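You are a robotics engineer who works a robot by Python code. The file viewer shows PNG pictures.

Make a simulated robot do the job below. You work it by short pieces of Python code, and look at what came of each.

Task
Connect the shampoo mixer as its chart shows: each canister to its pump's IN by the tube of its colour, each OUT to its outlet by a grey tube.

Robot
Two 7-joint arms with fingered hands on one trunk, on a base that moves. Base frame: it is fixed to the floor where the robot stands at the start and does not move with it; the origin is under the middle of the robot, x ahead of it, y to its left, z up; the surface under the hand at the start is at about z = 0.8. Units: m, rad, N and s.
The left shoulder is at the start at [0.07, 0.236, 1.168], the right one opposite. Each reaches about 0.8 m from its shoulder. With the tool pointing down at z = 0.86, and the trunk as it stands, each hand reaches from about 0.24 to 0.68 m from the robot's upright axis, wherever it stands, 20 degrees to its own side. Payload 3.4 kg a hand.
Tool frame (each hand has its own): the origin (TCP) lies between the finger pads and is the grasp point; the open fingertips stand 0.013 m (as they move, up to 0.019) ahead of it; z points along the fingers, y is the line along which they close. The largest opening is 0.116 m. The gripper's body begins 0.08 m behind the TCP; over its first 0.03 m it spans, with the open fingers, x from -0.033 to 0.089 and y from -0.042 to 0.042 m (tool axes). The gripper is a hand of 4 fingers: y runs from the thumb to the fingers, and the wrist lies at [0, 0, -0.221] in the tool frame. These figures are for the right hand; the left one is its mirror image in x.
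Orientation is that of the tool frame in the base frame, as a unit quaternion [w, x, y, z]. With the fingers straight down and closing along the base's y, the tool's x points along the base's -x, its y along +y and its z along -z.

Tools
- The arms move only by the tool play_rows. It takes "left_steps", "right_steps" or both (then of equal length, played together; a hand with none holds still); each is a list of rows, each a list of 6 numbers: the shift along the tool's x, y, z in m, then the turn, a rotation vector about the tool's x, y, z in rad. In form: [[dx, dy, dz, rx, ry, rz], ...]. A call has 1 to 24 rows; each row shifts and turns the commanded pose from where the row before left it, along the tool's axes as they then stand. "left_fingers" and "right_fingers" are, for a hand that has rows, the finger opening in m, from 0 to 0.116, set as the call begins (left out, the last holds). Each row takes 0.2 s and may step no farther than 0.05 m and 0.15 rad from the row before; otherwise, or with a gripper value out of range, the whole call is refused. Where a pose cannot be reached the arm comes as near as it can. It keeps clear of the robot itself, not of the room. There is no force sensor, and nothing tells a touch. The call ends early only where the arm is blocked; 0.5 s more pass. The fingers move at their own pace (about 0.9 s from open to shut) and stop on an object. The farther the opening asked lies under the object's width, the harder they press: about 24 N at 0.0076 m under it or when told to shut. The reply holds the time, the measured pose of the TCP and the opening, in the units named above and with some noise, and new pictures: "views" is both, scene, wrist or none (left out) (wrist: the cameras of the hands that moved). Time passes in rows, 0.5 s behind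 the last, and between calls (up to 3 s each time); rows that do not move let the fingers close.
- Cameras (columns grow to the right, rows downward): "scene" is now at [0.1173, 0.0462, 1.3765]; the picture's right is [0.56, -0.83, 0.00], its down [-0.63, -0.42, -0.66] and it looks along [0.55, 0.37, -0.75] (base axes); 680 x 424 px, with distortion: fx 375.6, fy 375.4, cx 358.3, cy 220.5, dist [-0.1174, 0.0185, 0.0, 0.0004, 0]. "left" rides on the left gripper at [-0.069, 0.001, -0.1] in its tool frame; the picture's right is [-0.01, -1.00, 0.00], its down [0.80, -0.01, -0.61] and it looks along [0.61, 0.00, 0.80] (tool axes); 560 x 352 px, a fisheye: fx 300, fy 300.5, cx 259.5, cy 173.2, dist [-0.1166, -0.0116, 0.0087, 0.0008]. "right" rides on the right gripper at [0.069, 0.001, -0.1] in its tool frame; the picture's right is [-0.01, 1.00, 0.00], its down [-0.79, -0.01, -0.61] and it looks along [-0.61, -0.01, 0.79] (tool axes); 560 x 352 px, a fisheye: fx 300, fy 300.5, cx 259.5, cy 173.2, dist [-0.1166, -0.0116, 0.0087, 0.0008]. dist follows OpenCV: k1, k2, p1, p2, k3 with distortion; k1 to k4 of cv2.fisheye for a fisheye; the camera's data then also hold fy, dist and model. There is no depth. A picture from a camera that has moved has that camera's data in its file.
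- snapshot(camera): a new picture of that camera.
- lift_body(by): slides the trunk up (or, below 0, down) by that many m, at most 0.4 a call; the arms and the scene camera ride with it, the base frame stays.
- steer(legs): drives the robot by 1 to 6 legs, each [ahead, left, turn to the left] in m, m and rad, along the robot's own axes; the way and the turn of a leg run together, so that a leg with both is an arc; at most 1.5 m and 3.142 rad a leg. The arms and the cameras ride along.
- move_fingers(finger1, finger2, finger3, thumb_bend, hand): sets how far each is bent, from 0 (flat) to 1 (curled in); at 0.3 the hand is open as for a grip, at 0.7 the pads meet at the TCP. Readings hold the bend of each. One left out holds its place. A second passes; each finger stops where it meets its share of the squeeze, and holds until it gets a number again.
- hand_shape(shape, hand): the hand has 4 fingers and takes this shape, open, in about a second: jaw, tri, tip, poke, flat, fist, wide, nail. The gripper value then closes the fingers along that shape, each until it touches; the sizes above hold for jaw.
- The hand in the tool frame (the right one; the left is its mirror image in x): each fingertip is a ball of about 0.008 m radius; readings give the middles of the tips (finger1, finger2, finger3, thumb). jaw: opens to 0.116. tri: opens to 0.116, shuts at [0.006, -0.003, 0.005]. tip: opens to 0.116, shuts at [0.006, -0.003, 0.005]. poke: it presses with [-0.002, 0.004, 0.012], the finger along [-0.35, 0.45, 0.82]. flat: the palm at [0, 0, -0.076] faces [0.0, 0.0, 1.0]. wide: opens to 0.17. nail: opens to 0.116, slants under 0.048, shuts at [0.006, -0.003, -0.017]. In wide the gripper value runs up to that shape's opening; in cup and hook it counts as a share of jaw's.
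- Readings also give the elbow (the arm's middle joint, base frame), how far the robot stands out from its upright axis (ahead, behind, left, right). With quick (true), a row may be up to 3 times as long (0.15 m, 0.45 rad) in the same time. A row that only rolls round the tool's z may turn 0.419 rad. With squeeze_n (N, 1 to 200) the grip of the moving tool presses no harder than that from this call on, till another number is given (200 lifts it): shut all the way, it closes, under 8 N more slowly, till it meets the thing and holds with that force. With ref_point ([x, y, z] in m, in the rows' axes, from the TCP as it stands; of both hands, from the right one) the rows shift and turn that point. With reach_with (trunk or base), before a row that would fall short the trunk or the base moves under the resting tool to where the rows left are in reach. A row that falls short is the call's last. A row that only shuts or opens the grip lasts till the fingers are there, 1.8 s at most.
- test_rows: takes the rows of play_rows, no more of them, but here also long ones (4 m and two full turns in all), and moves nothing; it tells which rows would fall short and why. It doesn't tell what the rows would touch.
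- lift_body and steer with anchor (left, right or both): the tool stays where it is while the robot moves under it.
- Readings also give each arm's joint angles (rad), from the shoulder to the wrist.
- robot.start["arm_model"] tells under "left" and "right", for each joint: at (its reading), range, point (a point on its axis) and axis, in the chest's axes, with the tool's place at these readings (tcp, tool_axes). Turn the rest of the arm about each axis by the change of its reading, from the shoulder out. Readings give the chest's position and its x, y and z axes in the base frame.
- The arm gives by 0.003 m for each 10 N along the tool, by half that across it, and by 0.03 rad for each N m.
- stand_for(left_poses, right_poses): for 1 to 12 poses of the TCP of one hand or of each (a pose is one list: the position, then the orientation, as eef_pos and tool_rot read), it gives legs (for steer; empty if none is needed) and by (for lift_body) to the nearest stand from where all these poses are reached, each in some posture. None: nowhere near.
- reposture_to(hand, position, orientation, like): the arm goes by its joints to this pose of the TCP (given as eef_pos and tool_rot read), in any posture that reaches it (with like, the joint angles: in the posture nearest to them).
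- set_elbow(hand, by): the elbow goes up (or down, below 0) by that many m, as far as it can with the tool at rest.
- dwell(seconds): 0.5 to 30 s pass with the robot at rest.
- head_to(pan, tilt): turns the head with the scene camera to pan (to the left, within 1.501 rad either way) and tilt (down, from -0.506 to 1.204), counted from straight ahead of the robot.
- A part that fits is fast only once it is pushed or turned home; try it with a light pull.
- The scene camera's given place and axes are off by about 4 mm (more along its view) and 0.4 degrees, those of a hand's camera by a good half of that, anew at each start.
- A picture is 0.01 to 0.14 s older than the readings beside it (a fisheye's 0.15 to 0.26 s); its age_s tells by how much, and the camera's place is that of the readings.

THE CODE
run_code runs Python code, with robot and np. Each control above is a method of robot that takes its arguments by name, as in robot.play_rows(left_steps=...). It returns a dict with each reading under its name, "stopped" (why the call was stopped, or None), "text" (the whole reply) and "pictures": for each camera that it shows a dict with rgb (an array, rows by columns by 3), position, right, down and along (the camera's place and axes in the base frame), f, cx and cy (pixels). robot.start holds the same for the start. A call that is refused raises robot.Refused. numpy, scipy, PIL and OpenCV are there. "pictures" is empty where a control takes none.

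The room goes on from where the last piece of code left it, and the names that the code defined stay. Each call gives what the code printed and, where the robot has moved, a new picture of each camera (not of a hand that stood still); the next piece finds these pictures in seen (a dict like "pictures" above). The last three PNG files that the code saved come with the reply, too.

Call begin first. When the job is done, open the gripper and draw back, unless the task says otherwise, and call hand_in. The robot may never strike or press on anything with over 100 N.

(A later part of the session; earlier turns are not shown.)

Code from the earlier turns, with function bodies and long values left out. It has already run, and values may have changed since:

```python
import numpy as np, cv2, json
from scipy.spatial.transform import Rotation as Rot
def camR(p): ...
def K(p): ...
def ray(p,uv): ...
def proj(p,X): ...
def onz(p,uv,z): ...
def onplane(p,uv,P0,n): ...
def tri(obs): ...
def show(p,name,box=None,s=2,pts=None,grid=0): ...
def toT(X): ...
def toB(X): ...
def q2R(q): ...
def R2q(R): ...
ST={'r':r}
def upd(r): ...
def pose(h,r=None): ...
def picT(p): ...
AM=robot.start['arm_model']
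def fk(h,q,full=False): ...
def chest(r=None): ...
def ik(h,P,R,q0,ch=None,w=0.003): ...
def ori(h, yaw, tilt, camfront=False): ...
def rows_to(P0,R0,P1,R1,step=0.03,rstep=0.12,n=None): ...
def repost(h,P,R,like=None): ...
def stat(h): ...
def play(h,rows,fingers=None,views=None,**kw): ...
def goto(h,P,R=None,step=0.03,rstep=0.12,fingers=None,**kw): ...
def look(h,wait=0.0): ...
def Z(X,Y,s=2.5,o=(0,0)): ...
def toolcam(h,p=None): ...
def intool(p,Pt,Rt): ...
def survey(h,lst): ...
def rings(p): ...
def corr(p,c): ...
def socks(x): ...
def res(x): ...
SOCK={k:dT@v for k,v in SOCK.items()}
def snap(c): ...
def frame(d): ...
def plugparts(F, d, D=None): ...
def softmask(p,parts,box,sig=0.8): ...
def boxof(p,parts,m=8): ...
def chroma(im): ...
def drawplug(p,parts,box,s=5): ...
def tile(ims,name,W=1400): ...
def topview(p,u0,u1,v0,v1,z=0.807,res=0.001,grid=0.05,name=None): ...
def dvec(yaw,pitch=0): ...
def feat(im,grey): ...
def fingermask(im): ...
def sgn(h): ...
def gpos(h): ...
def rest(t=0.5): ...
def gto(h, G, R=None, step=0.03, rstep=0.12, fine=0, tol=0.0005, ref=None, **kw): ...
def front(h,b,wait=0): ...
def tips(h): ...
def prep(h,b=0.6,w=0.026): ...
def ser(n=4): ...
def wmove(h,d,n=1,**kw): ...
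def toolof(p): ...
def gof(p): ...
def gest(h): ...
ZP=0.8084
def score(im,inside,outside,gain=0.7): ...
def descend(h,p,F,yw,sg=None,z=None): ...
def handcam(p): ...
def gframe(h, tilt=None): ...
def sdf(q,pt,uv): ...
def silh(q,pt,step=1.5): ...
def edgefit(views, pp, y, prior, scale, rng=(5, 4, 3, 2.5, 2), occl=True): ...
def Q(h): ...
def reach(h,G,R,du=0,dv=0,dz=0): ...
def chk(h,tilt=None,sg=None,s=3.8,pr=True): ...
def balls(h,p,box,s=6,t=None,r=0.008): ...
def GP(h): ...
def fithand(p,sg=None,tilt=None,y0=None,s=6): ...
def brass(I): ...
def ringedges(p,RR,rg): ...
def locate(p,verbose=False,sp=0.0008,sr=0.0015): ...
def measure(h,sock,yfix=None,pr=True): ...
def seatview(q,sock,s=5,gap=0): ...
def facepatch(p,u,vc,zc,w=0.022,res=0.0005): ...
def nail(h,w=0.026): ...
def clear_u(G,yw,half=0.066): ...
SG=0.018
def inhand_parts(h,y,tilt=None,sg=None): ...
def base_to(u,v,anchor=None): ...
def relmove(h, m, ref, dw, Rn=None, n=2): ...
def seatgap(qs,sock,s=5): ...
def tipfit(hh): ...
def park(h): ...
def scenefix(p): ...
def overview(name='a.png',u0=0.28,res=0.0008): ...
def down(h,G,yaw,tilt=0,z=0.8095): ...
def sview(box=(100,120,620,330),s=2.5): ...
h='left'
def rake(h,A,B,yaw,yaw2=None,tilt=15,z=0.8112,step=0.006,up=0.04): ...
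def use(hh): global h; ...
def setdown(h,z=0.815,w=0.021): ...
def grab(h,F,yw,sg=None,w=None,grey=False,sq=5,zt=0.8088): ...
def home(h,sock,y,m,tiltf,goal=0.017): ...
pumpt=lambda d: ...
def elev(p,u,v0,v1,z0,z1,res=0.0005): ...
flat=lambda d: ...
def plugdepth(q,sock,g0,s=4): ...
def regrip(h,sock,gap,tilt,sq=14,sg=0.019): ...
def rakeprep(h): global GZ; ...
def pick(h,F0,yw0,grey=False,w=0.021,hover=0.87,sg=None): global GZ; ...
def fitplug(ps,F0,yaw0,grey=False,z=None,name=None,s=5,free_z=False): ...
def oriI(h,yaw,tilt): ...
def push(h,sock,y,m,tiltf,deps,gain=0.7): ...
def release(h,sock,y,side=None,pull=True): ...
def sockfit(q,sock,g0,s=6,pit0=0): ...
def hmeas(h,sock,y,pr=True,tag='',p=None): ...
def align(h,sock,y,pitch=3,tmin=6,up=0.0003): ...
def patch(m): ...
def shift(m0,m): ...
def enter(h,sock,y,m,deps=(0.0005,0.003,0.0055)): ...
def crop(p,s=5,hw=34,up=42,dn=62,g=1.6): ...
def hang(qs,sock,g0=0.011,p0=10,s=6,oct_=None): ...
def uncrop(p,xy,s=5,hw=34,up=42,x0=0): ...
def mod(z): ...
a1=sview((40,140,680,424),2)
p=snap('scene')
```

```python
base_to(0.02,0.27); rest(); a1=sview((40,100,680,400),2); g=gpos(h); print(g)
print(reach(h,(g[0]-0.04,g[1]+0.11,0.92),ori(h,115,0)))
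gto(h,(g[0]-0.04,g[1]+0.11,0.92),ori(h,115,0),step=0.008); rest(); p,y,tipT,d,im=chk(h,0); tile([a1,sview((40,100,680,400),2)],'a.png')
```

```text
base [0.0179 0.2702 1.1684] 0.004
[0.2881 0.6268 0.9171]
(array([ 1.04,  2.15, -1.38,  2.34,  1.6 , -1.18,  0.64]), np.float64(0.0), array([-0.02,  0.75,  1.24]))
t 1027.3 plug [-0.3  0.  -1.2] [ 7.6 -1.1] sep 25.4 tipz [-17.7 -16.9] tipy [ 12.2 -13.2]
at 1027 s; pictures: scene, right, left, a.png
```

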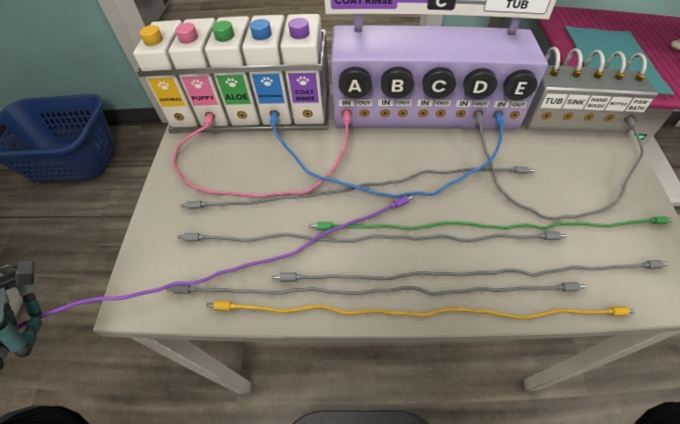

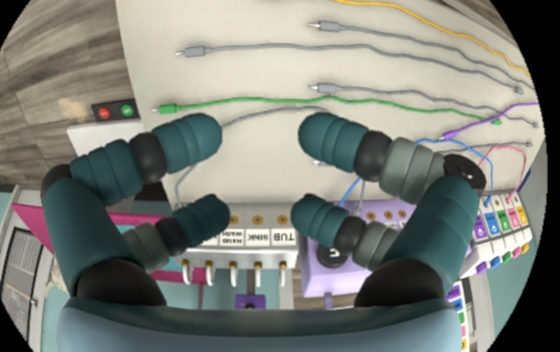

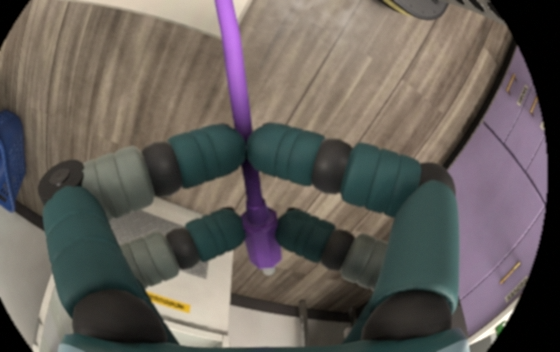

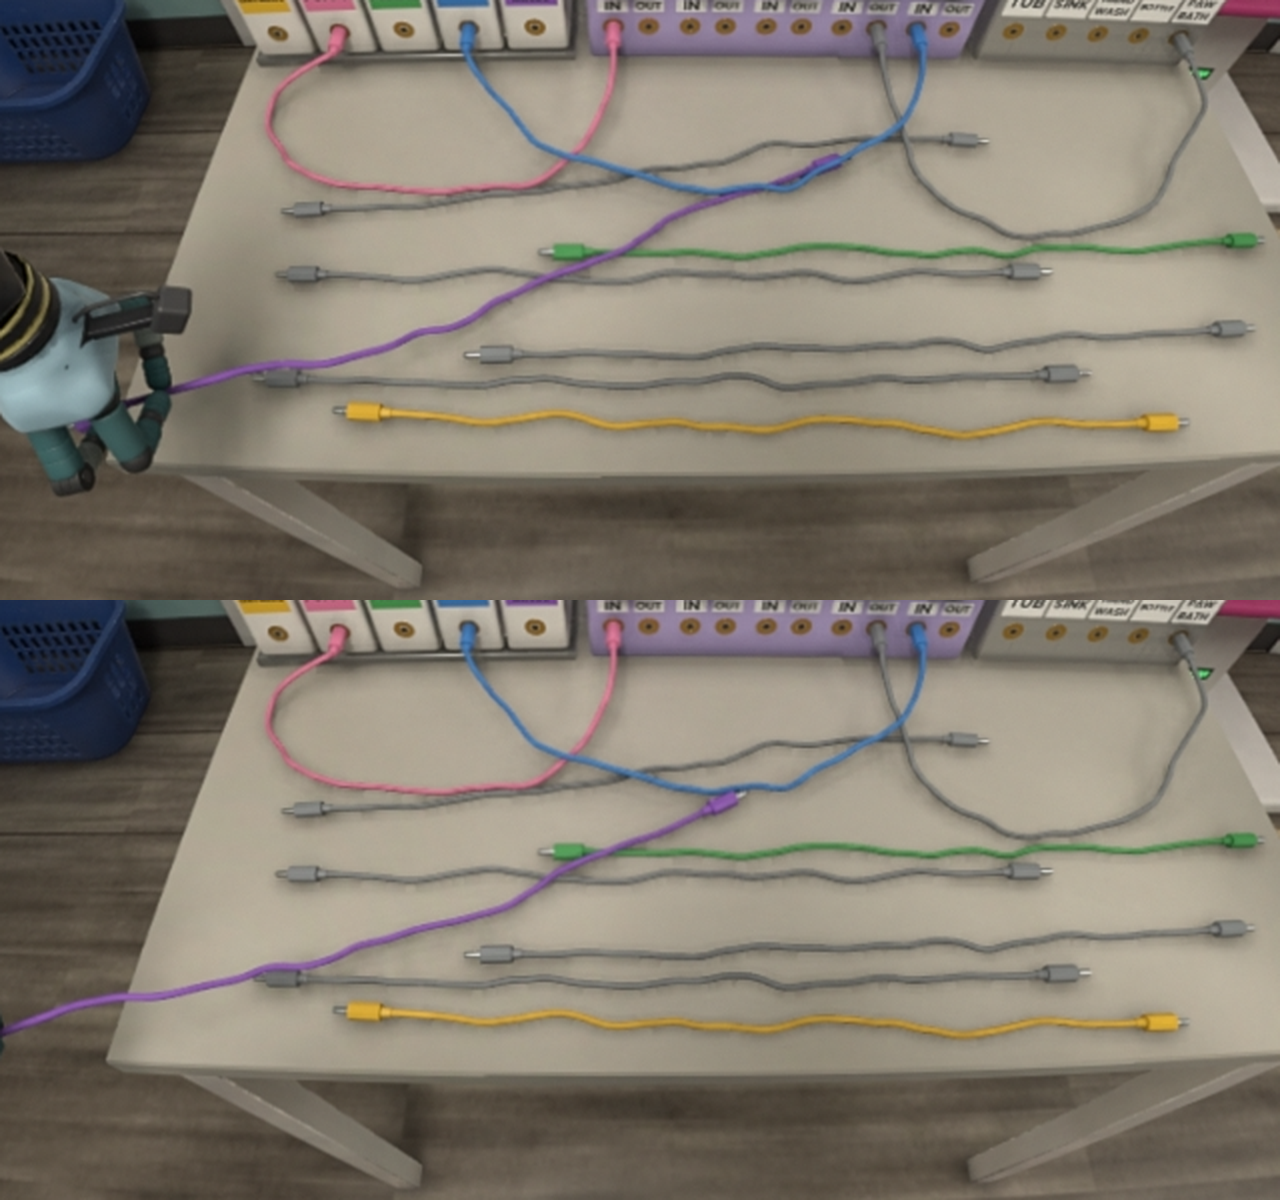

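```python
g=gpos(h); gto(h,(g[0]-0.010,g[1]+0.018,0.905),None,step=0.008); rest()
p=scenefix(snap('scene')); a=topview(p,0.38,0.62,0.05,0.40,res=0.0005,grid=0.02); tile([a],'b.png')
print(reach('right',(0.52,0.22,0.81),ori('right',-62,0)))
```

```text
(array([ 1.14,  0.26, -1.44,  1.31,  1.16, -1.47,  0.56]), np.float64(0.0001), array([ 0.34, -0.01,  1.05]))
at 1030 s; pictures: scene, left, b.png
```

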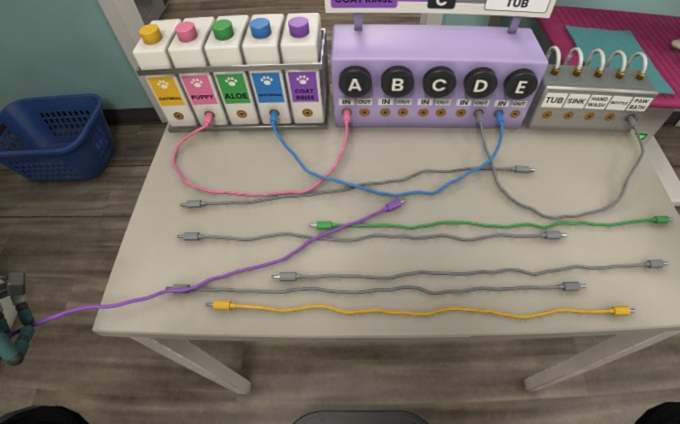

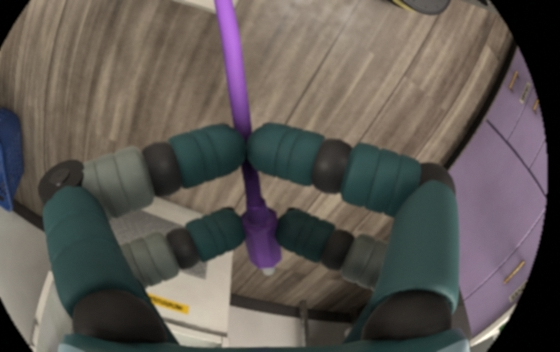

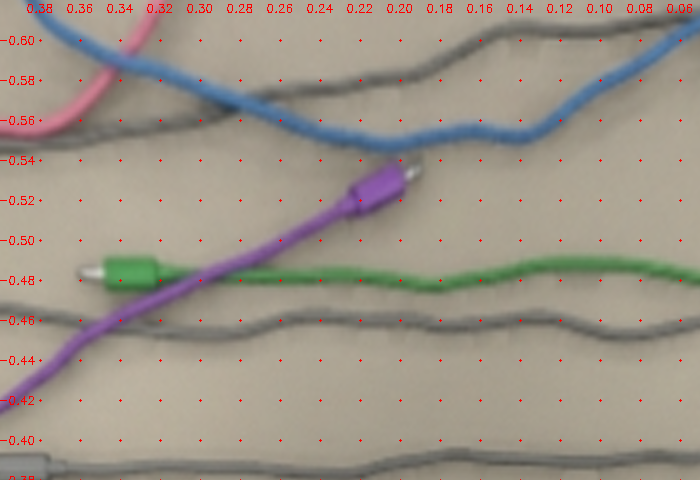

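```python
F,yw=pick('right',np.array([0.530,0.200,ZP]),-61,w=0.017)
```

```text
plug [0.5283 0.1997 0.8084] -61.0 max u 0.590 half 0.0169
at 1036 s; pictures: scene, right, a.png
```

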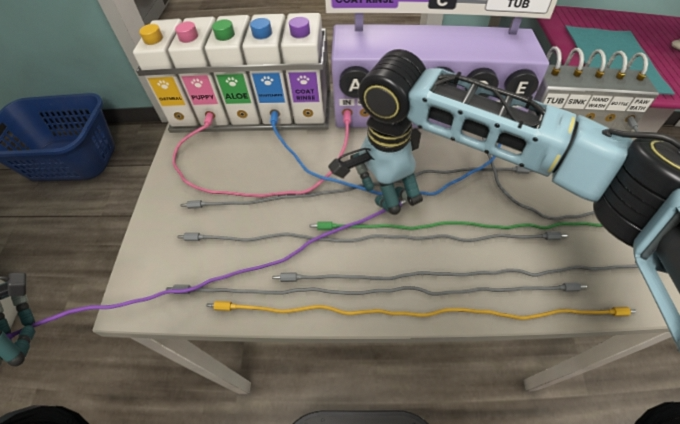

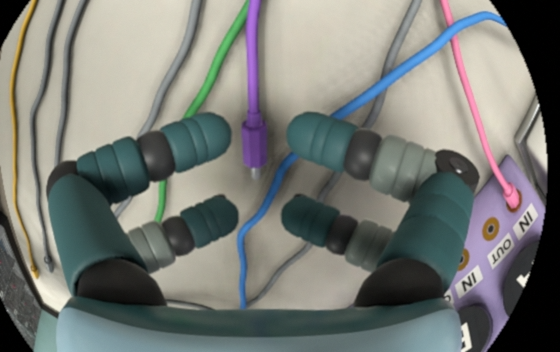

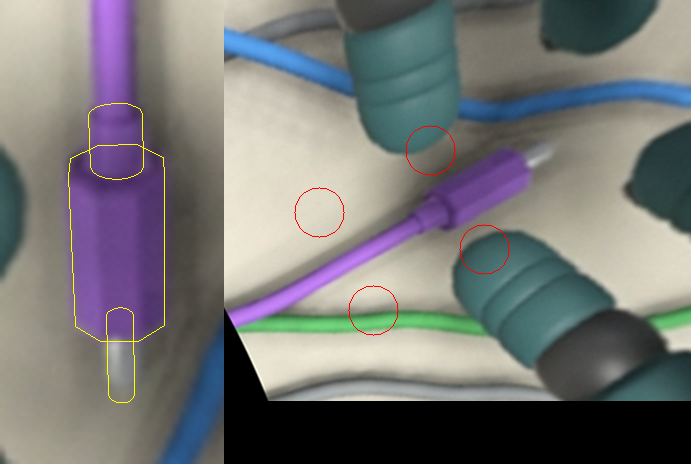

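```python
def grab(h,F,yw,sg=None,w=None,grey=False,sq=5,zt=0.8088,tilt=0,lift=0.016):
    sg=sg or SG; G=F-dvec(yw)*sg
    if w: play(h,[[0]*6],fingers=w); rest(0.5)
    gto(h,(G[0],G[1],0.83),ori(h,yw,tilt)); rest()
    p=snap(h); F,yw,ims=fitplug(p,F[:2],yw,grey=grey,s=3); G=F-dvec(yw)*sg; g=gof(p); gz=(g[2]+gpos(h)[2])/2
    relmove(h,dict(R=toolof(p)[1]),GP(h),(G[0]-g[0],G[1]-g[1],0.815-gz),ori(h,yw,tilt),n=3); g,p=gest(h)
    F2,yw2,im2=fitplug(p,F[:2],yw,grey=grey,s=3); G=F2-dvec(yw2)*sg; e=G-gof(p)
    if np.hypot(e[0],e[1])>0.004: print('large last correction',e); e[:2]=0
    wmove(h,(e[0],e[1],zt-0.0003-g[2]),2); rest(); g,p=gest(h)
    for i in range(2):
        if g[2]<=zt+0.0006: break
        wmove(h,(0,0,max(zt-g[2],-0.0012)),1); rest(); g,p=gest(h)
    F3,yw3,im3=fitplug(p,F2[:2],yw2,grey=grey,s=3); sgm=float((F3-gof(p))@dvec(yw3)); R=toolof(p)[1]; f=R@gframe(h,0)[:,0]
    print('down at',g,'plug',F3,round(yw3,1),'hand yaw %.1f'%np.degrees(np.arctan2(f[1],f[0])),'sg',round(sgm,4),'lat',round(float((F3-dvec(yw3)*sgm-gof(p))@dvec(yw3+90)),4))
    play(h,[[0]*6],fingers=0.0,squeeze_n=sq); rest(0.5); t=tips(h); print('sep on table %.1f'%((t[1,1]-t[2,1])*1000)); c=show(snap(h),None,(215,165,305,275),3)
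    wmove(h,(0,0,lift),2); rest(1.2)
    ST['sg']=sgm; p,y,tipT,d,im=chk(h,0,sgm,s=3)
    ST['gr']=im3+[c,im]; tile(ST['gr'],'a.png'); return y
y=grab('right',F,yw,tilt=7)
```

```text
down at [0.5203 0.2165 0.8156] plug [0.5278 0.2018 0.8084] -61.9 hand yaw -60.5 sg 0.0169 lat 0.0001
sep on table 22.2
t 1048.5 plug [-0.1  0.1 -3.9] [-0.   5.3] sep 22.0 tipz [-18.2 -17.8] tipy [ 10.9 -11.1]
at 1049 s; pictures: scene, right, a.png
```

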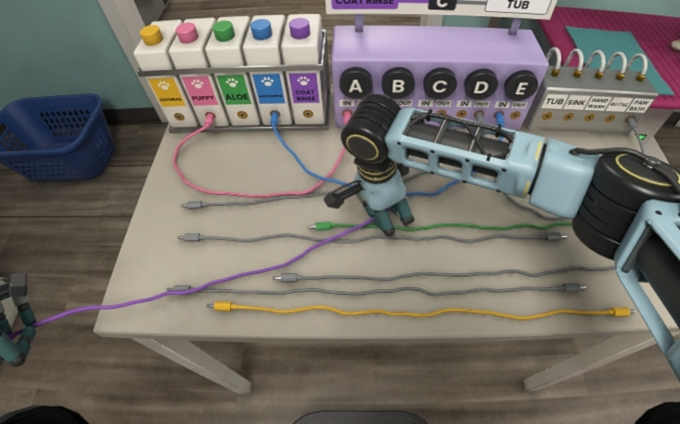

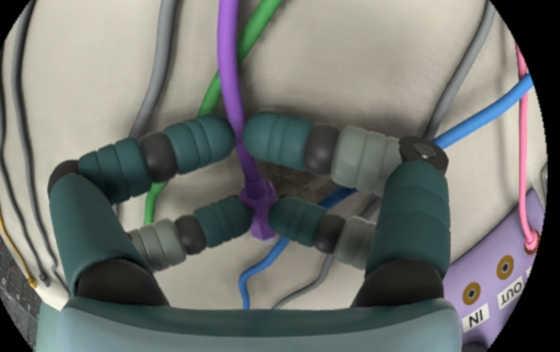

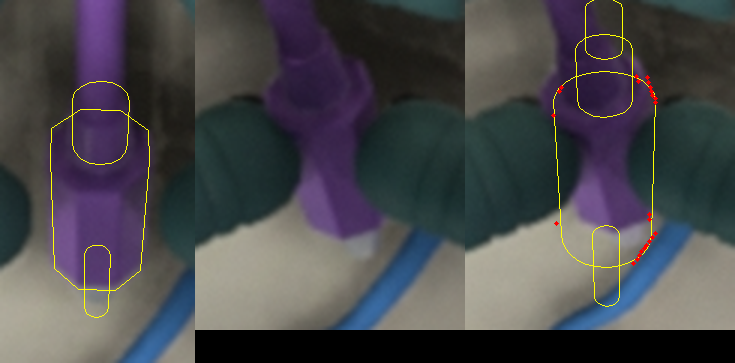

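```python
stat(h); print(AM[h]['range'])
g,p=gest(h); print(g,gpos(h),gof(p))
wmove(h,(0,0,0.8175-g[2]),3); rest(); play(h,[[0]*6],fingers=0.018); rest(0.5)
g,p=gest(h); print(g,gpos(h),gof(p), gof(locate(p))); show(p,'a.png',(100,60,460,320),3.5); print(tips(h).tolist()); stat(h)
```

```text
right P [0.513  0.2325 0.8016] z [ 0.0564 -0.1108 -0.9922] x [-0.4804  0.8682 -0.1242] w 0.0087 q [1.19, 0.248, -1.522, 1.349, 1.121, -1.518, 0.621] t 1048.5
[[-1.15192, 2.96706], [-0.40143, 2.56563], [-2.56563, 2.56563], [0.03491, 2.51327], [-2.86234, 2.86234], [-2.00713, 2.00713], [-3.00197, 3.00197]]
[0.5212 0.2168 0.8213] [0.5227 0.2175 0.8215] [0.5197 0.2161 0.8212]
[0.5206 0.2166 0.8171] [0.5218 0.2169 0.8167] [0.5193 0.2162 0.8175] [0.5201 0.2179 0.8172]
[[0.0185, 0.0166, -0.0178], [-0.0188, 0.0165, -0.0167], [-0.0191, -0.0168, -0.0178], [0.0182, -0.0169, -0.0171]]
right P [0.5122 0.2319 0.7969] z [ 0.0547 -0.1095 -0.9925] x [-0.4789  0.8693 -0.1223] w 0.018 q [1.185, 0.246, -1.524, 1.342, 1.117, -1.511, 0.618] t 1051.5
at 1052 s; pictures: scene, right, a.png
```

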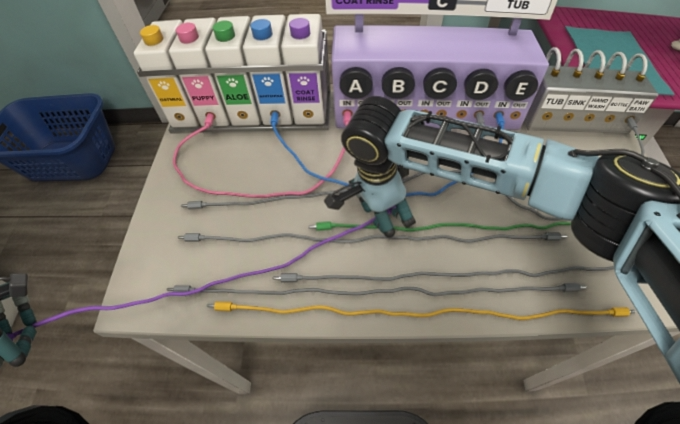

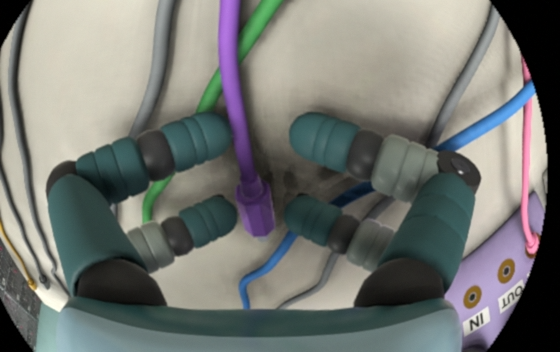

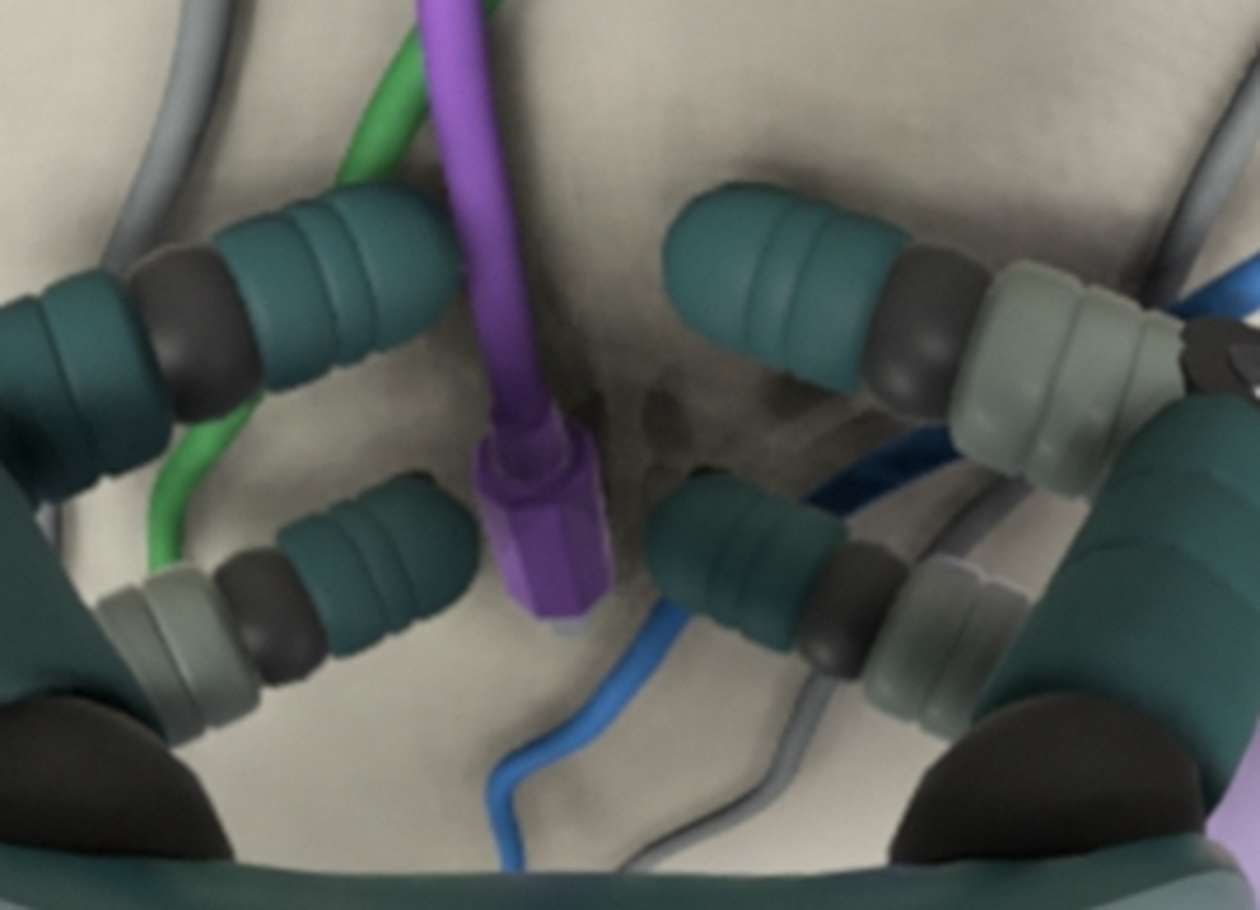

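```python
wmove(h,(0,0,0.02),3); rest(); p=snap(h); F,yw,ims=fitplug(p,F[:2],yw,s=4); print(F,yw)
y=grab('right',F,yw,tilt=-6)
```

```text
[0.5279 0.2013 0.8084] -53.152738146141864
down at [0.5173 0.2167 0.8094] plug [0.5277 0.201  0.8084] -55.6 hand yaw -54.7 sg 0.0184 lat 0.0002
sep on table 25.9
t 1063.8 plug [-0.2  0.5 -0.2] [ 5.4 -1.7] sep 26.0 tipz [-18.3 -18.1] tipy [ 13. -13.]
at 1064 s; pictures: scene, right, a.png
```

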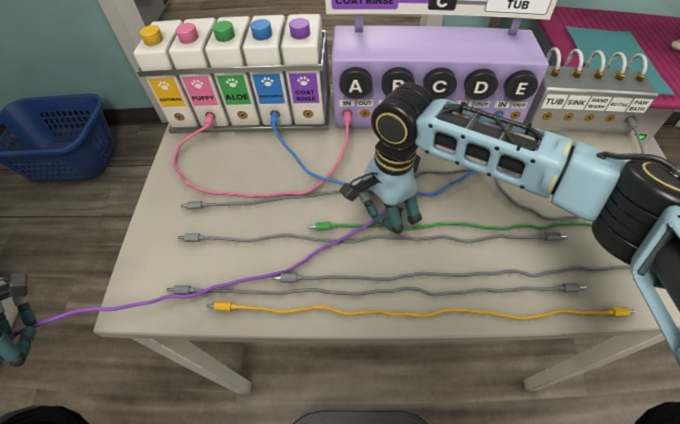

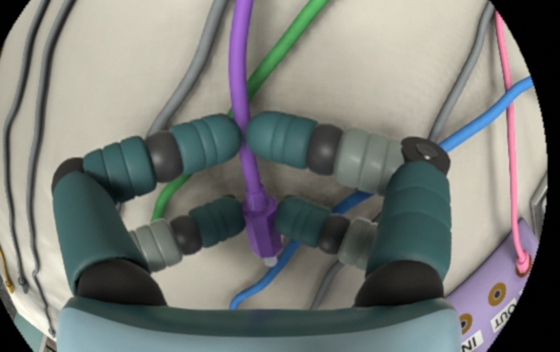

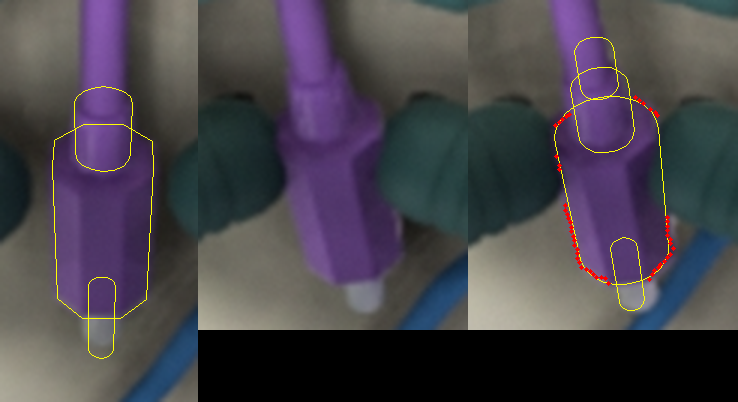

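```python
def gto2(GL,RL,GR,RR,step=0.015,rstep=0.08):
    A={}; n=1
    for hh,G,R in (('left',GL,RL),('right',GR,RR)):
        P0,R0=pose(hh); R=R0 if R is None else R; G=gpos(hh) if G is None else G; P=np.array(G,float)-R@GP(hh); A[hh]=(P0,R0,P,R); n=max(n,len(rows_to(P0,R0,P,R,step,rstep)))
    rl=rows_to(*A['left'],n=n); rr=rows_to(*A['right'],n=n)
    for i in range(0,n,24):
        r=upd(robot.play_rows(left_steps=rl[i:i+24],right_steps=rr[i:i+24]))
        if r.get('stopped'): break
    for hh in A:
        P1,R1=pose(hh); e=P1-A[hh][2]; ea=np.linalg.norm(Rot.from_matrix(R1.T@A[hh][3]).as_rotvec())
        if np.linalg.norm(e)>0.007 or ea>0.04: print('gto2 err',hh,e,round(ea,3))
    return r
gl,gr=gpos('left'),gpos('right'); print(gl,gr,np.linalg.norm(gl-gr))
print(reach('left',(0.425,0.655,0.81),ori('left',85,0)),reach('right',(0.425,0.04,0.81),ori('right',-95,0)))
gto2((gl[0],gl[1],0.92),None,(gr[0],gr[1],0.92),ori('right',-62,0))
gto2((0.425,0.655,0.92),ori('left',82,0),(0.425,0.04,0.92),ori('right',-95,0)); rest()
print(gpos('left'),gpos('right'))
```

```text
[0.2391 0.7554 0.9048] [0.5159 0.2162 0.8229] 0.6115794632395323
(array([ 1.05,  1.31, -1.47,  1.86,  1.32, -1.23,  0.49]), np.float64(0.0001), array([0.17, 0.76, 1.12])) (array([ 1.01,  0.97, -1.41,  1.95,  1.16, -1.4 ,  1.08]), np.float64(0.0001), array([ 0.24, -0.17,  1.08]))
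[0.4268 0.6543 0.9214] [0.4255 0.0388 0.9202]
at 1070 s; pictures: scene, right, left
```

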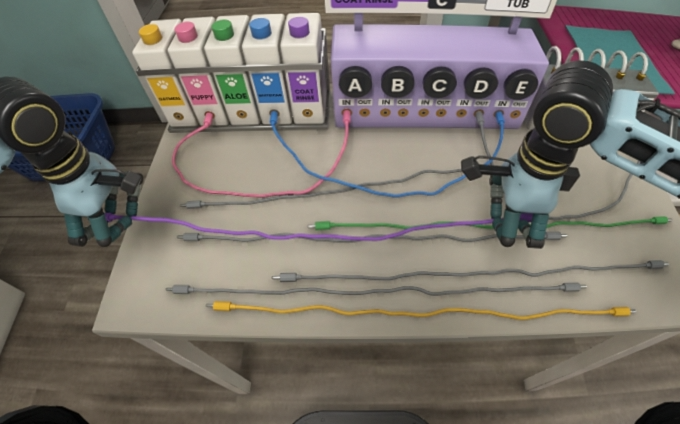

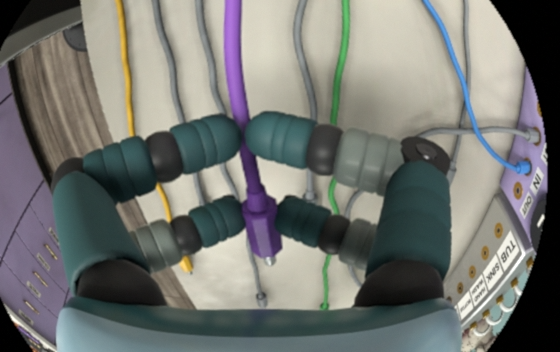

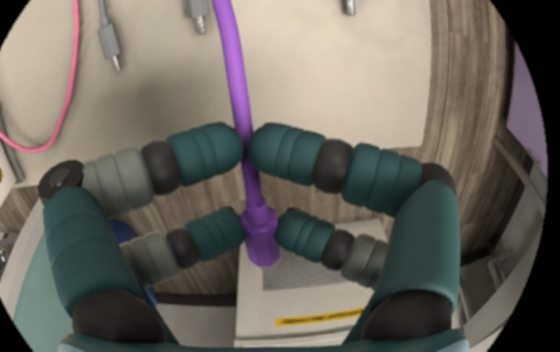

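```python
gto2((0.423,0.652,0.84),ori('left',85,0),(0.425,0.033,0.84),None,step=0.012); rest()
gl,gr=gest('left')[0],gest('right')[0]; print(gl,gr)
gto2(gpos('left')+[0,0.002,0.8115-gl[2]],None,gpos('right')+[0,-0.002,0.8115-gr[2]],None,step=0.008); rest(); print(gest('left')[0],gest('right')[0])
upd(robot.play_rows(left_steps=[[0]*6],right_steps=[[0]*6],left_fingers=0.021,right_fingers=0.021)); rest()
gto2(gpos('left')+[0,0,0.02],None,gpos('right')+[0,0,0.02],None,step=0.008)
gto2(gpos('left')+[0,0,0.10],None,gpos('right')+[0,0,0.10],None,step=0.03); rest()
```

```text
[0.4215 0.652  0.8391] [0.4221 0.033  0.8407]
[0.4222 0.6548 0.8098] [0.4244 0.0321 0.8117]
at 1080 s; pictures: scene, right, left
```

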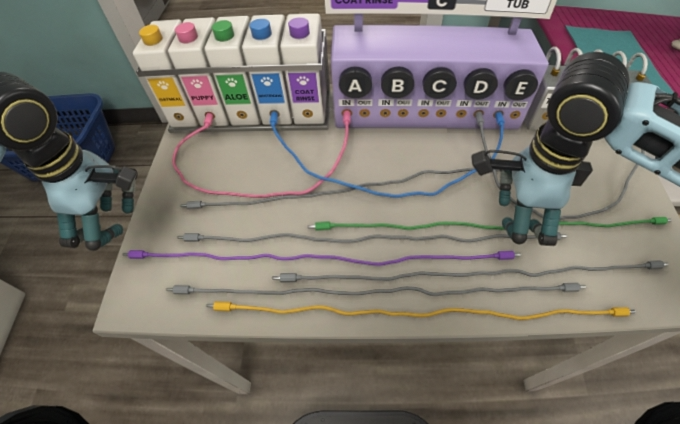

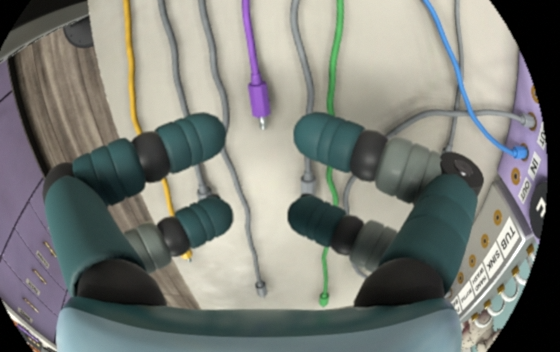

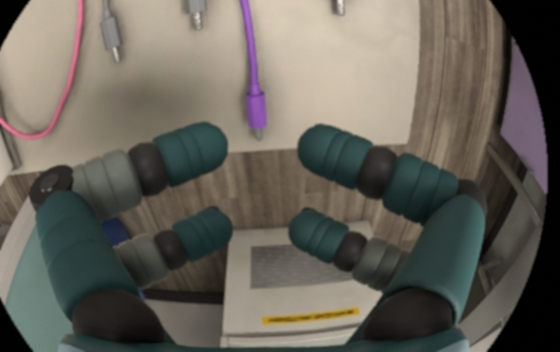

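```python
park('left'); park('right'); base_to(0.10,0.25); a=overview()
```

```text
base [0.0989 0.2507 1.1733] 0.002
at 1094 s; pictures: scene, right, left, a.png
```

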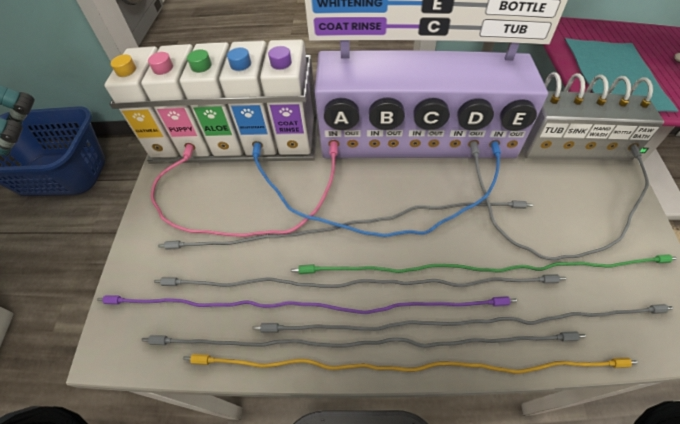

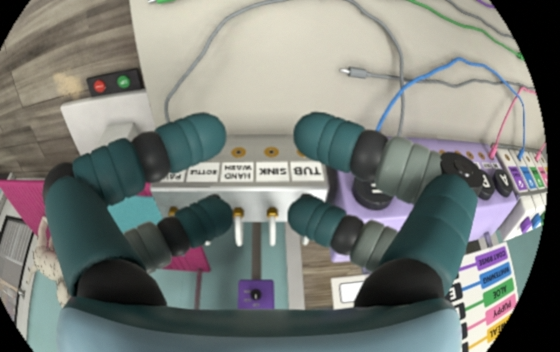

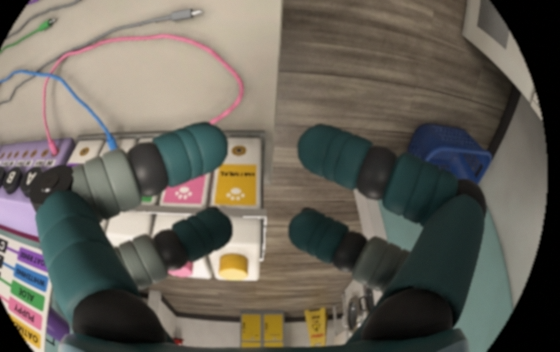

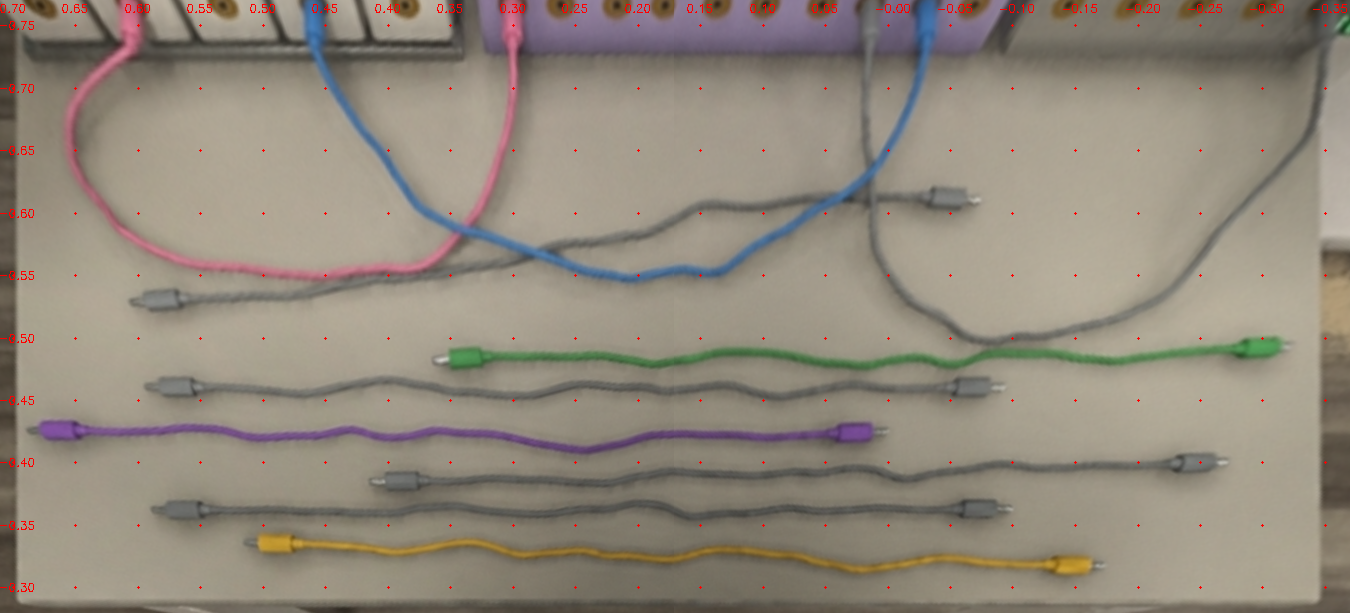

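```python
F,yw=pick('left',np.array([0.530,0.594,ZP]),93,grey=True)
```

```text
plug [0.5266 0.5932 0.8084] 94.1 max u 0.609 half 0.0181
at 1101 s; pictures: scene, left, a.png
```

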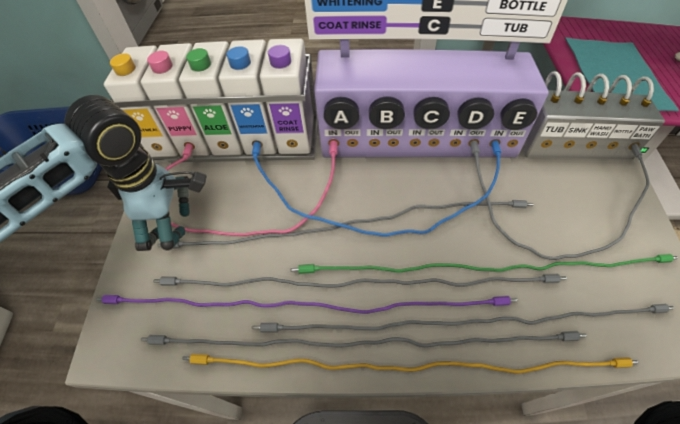

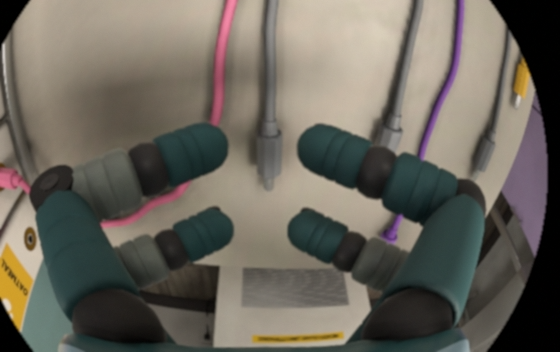

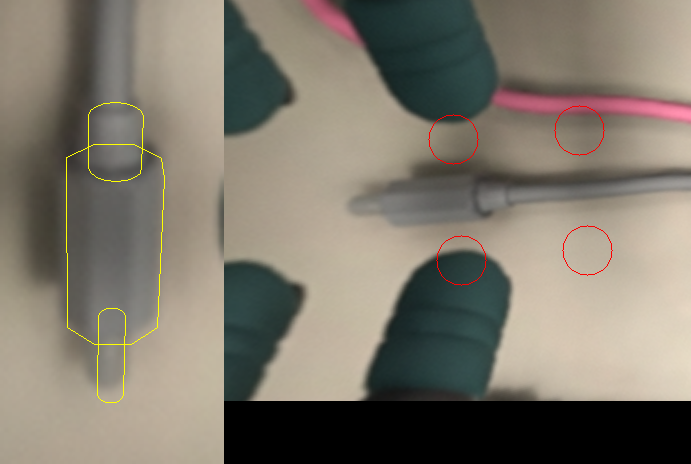

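```python
y=grab('left',F,yw,w=0.017,grey=True)
```

```text
down at [0.5269 0.5752 0.809 ] plug [0.5259 0.5925 0.8084] 94.2 hand yaw 94.1 sg 0.0165 lat 0.0001
sep on table 26.8
t 1113.2 plug [-0.2 -0.2 -0.9] [1.7 2.1] sep 26.8 tipz [-17.9 -17.5] tipy [ 13.4 -13.4]
at 1113 s; pictures: scene, left, a.png
```

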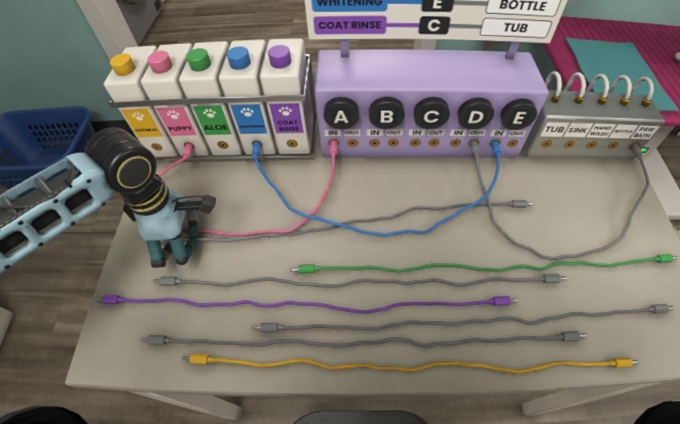

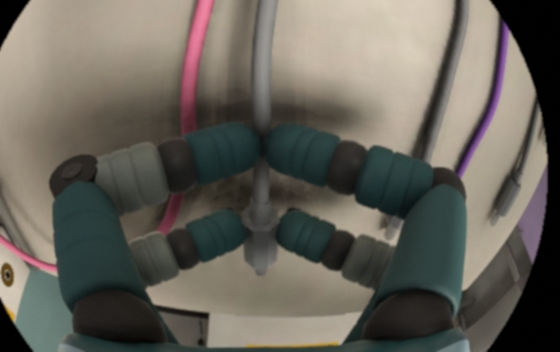

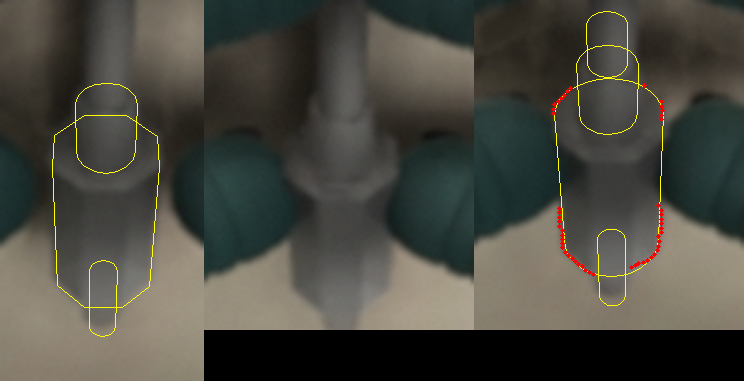

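```python
yL=y.copy()
gto(h,(0.531,0.495,0.822),ori(h,94,0),step=0.006); rest(); p=scenefix(snap('scene')); a=topview(p,0.44,0.74,-0.30,0.45,res=0.0006,grid=0.05); tile([a],'a.png')
```

```text
at 1117 s; pictures: scene, left, a.png
```

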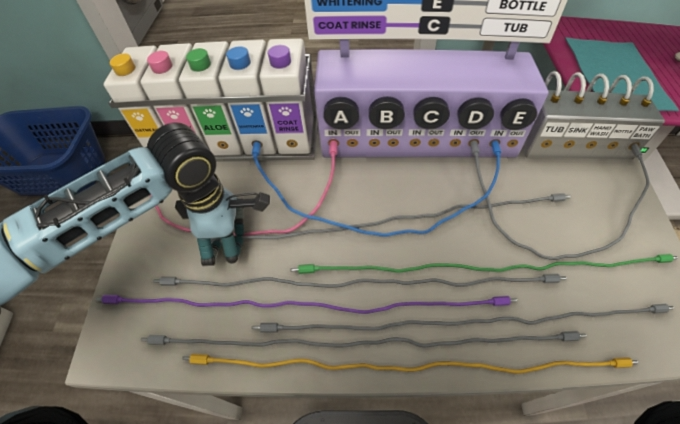

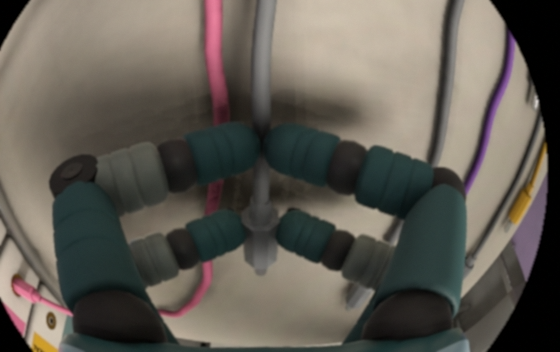

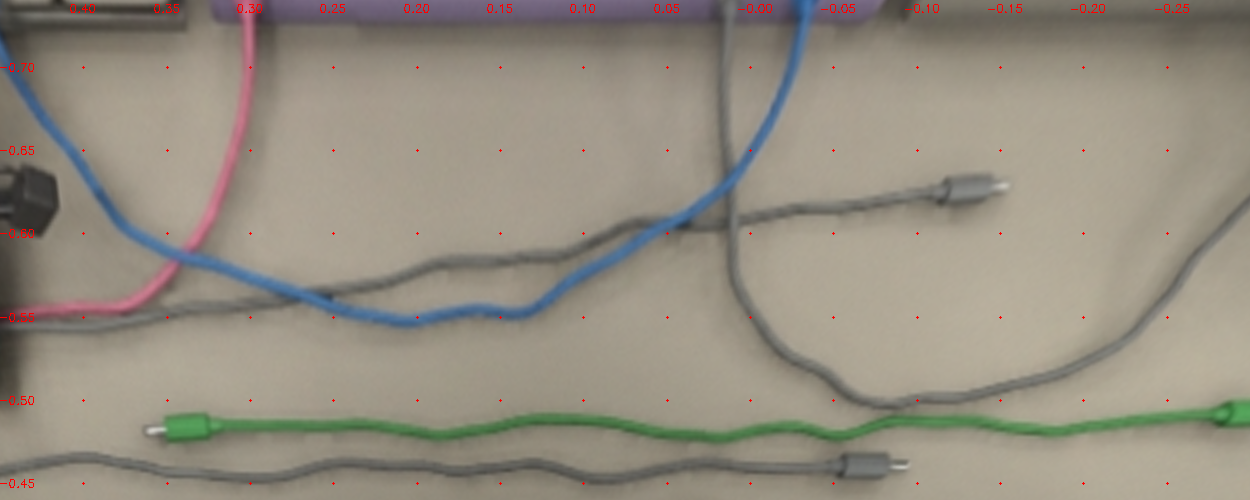

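```python
F,yw=pick('right',np.array([0.627,-0.143,ZP]),-84,grey=True,w=0.019)
```

```text
plug [ 0.626  -0.1412  0.8084] -84.6 max u 0.703 half 0.0173
at 1125 s; pictures: scene, right, a.png
```

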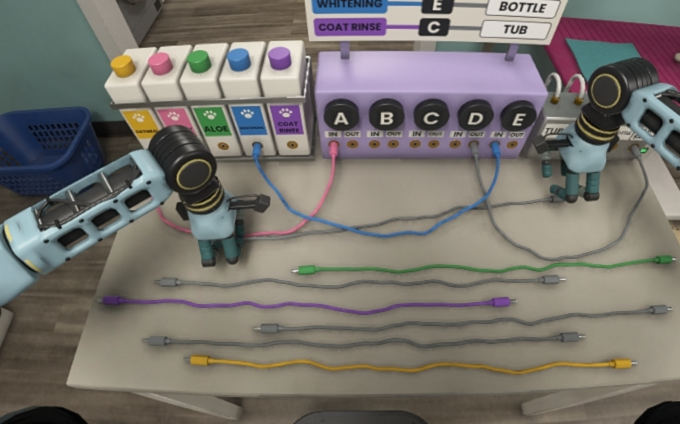

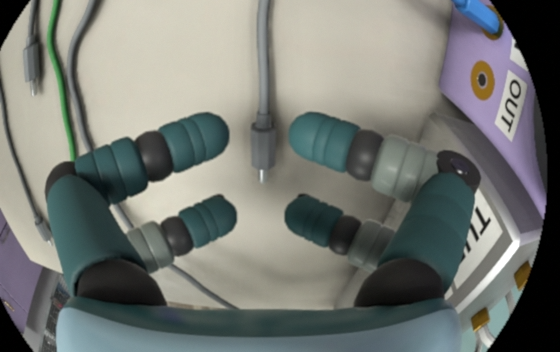

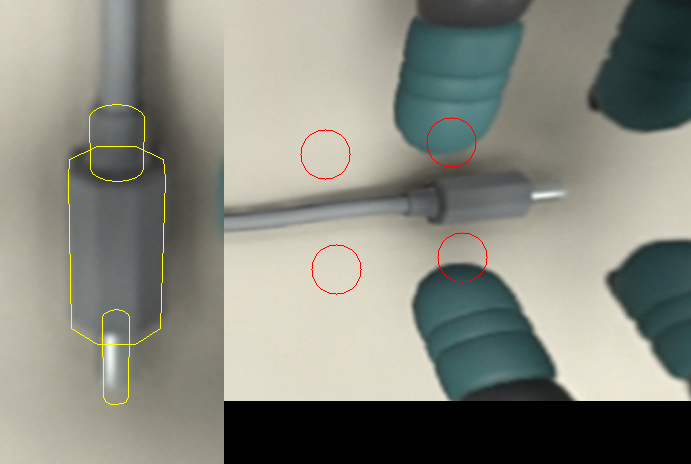

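```python
y=grab('right',F,yw,grey=True)
```

```text
down at [ 0.6243 -0.1243  0.8097] plug [ 0.6258 -0.1408  0.8084] -85.3 hand yaw -85.2 sg 0.0167 lat 0.0005
sep on table 26.6
t 1134.7 plug [-0.2 -0.2 -0.8] [-0.8  0.2] sep 26.6 tipz [-19.  -17.6] tipy [ 13.8 -12.8]
at 1135 s; pictures: scene, right, a.png
```

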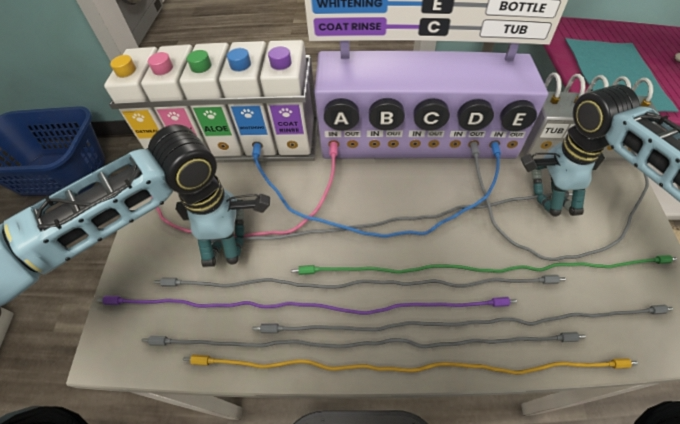

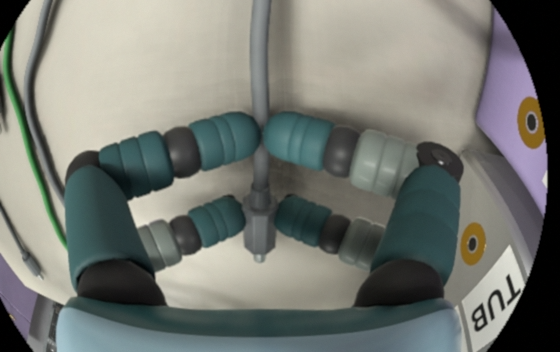

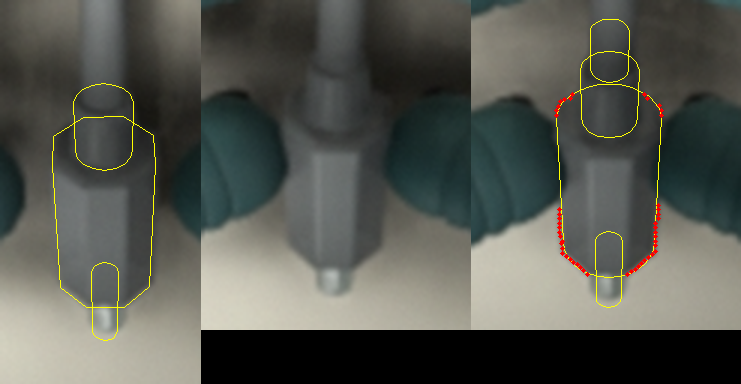

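```python
yR=y.copy()
gto2((0.47,0.495,0.845),ori('left',97,0),(0.555,-0.115,0.828),ori('right',-83,0),step=0.01); rest()
show(snap('scene'),'a.png',(100,110,680,340),2.3)
print(chest()[0]); 
for dv in (0,-0.05,-0.1):
    print(dv,reach('right',(0.711,SOCK['Sink'][1],0.845),ori('right',0,4),0.02,dv), reach('left',(0.711,SOCK['Aout'][1],0.845),Rot.from_euler('x',16,degrees=True).as_matrix()@ori('left',0,20),0.02,dv))
```

```text
[0.1015 0.2487 1.1733]
0 (array([ 1.14,  0.86, -1.23,  1.01,  1.32, -1.36, -1.45]), np.float64(0.0002), array([ 0.38, -0.18,  1.1 ])) (array([ 1.24, -0.01, -1.58,  1.01,  0.85, -1.46, -0.51]), np.float64(0.0002), array([0.45, 0.45, 1.08]))
-0.05 (array([ 1.14,  0.83, -1.26,  1.13,  1.3 , -1.37, -1.3 ]), np.float64(0.0002), array([ 0.38, -0.22,  1.09])) (array([ 1.24,  0.18, -1.58,  1.2 ,  0.84, -1.46, -0.51]), np.float64(0.0002), array([0.45, 0.45, 1.08]))
-0.1 (array([ 1.15,  0.78, -1.29,  1.2 ,  1.27, -1.38, -1.16]), np.float64(0.0001), array([ 0.39, -0.26,  1.09])) (array([ 1.23,  0.34, -1.56,  1.33,  0.83, -1.45, -0.54]), np.float64(0.0001), array([0.44, 0.45, 1.08]))
at 1139 s; pictures: scene, right, left, a.png
```

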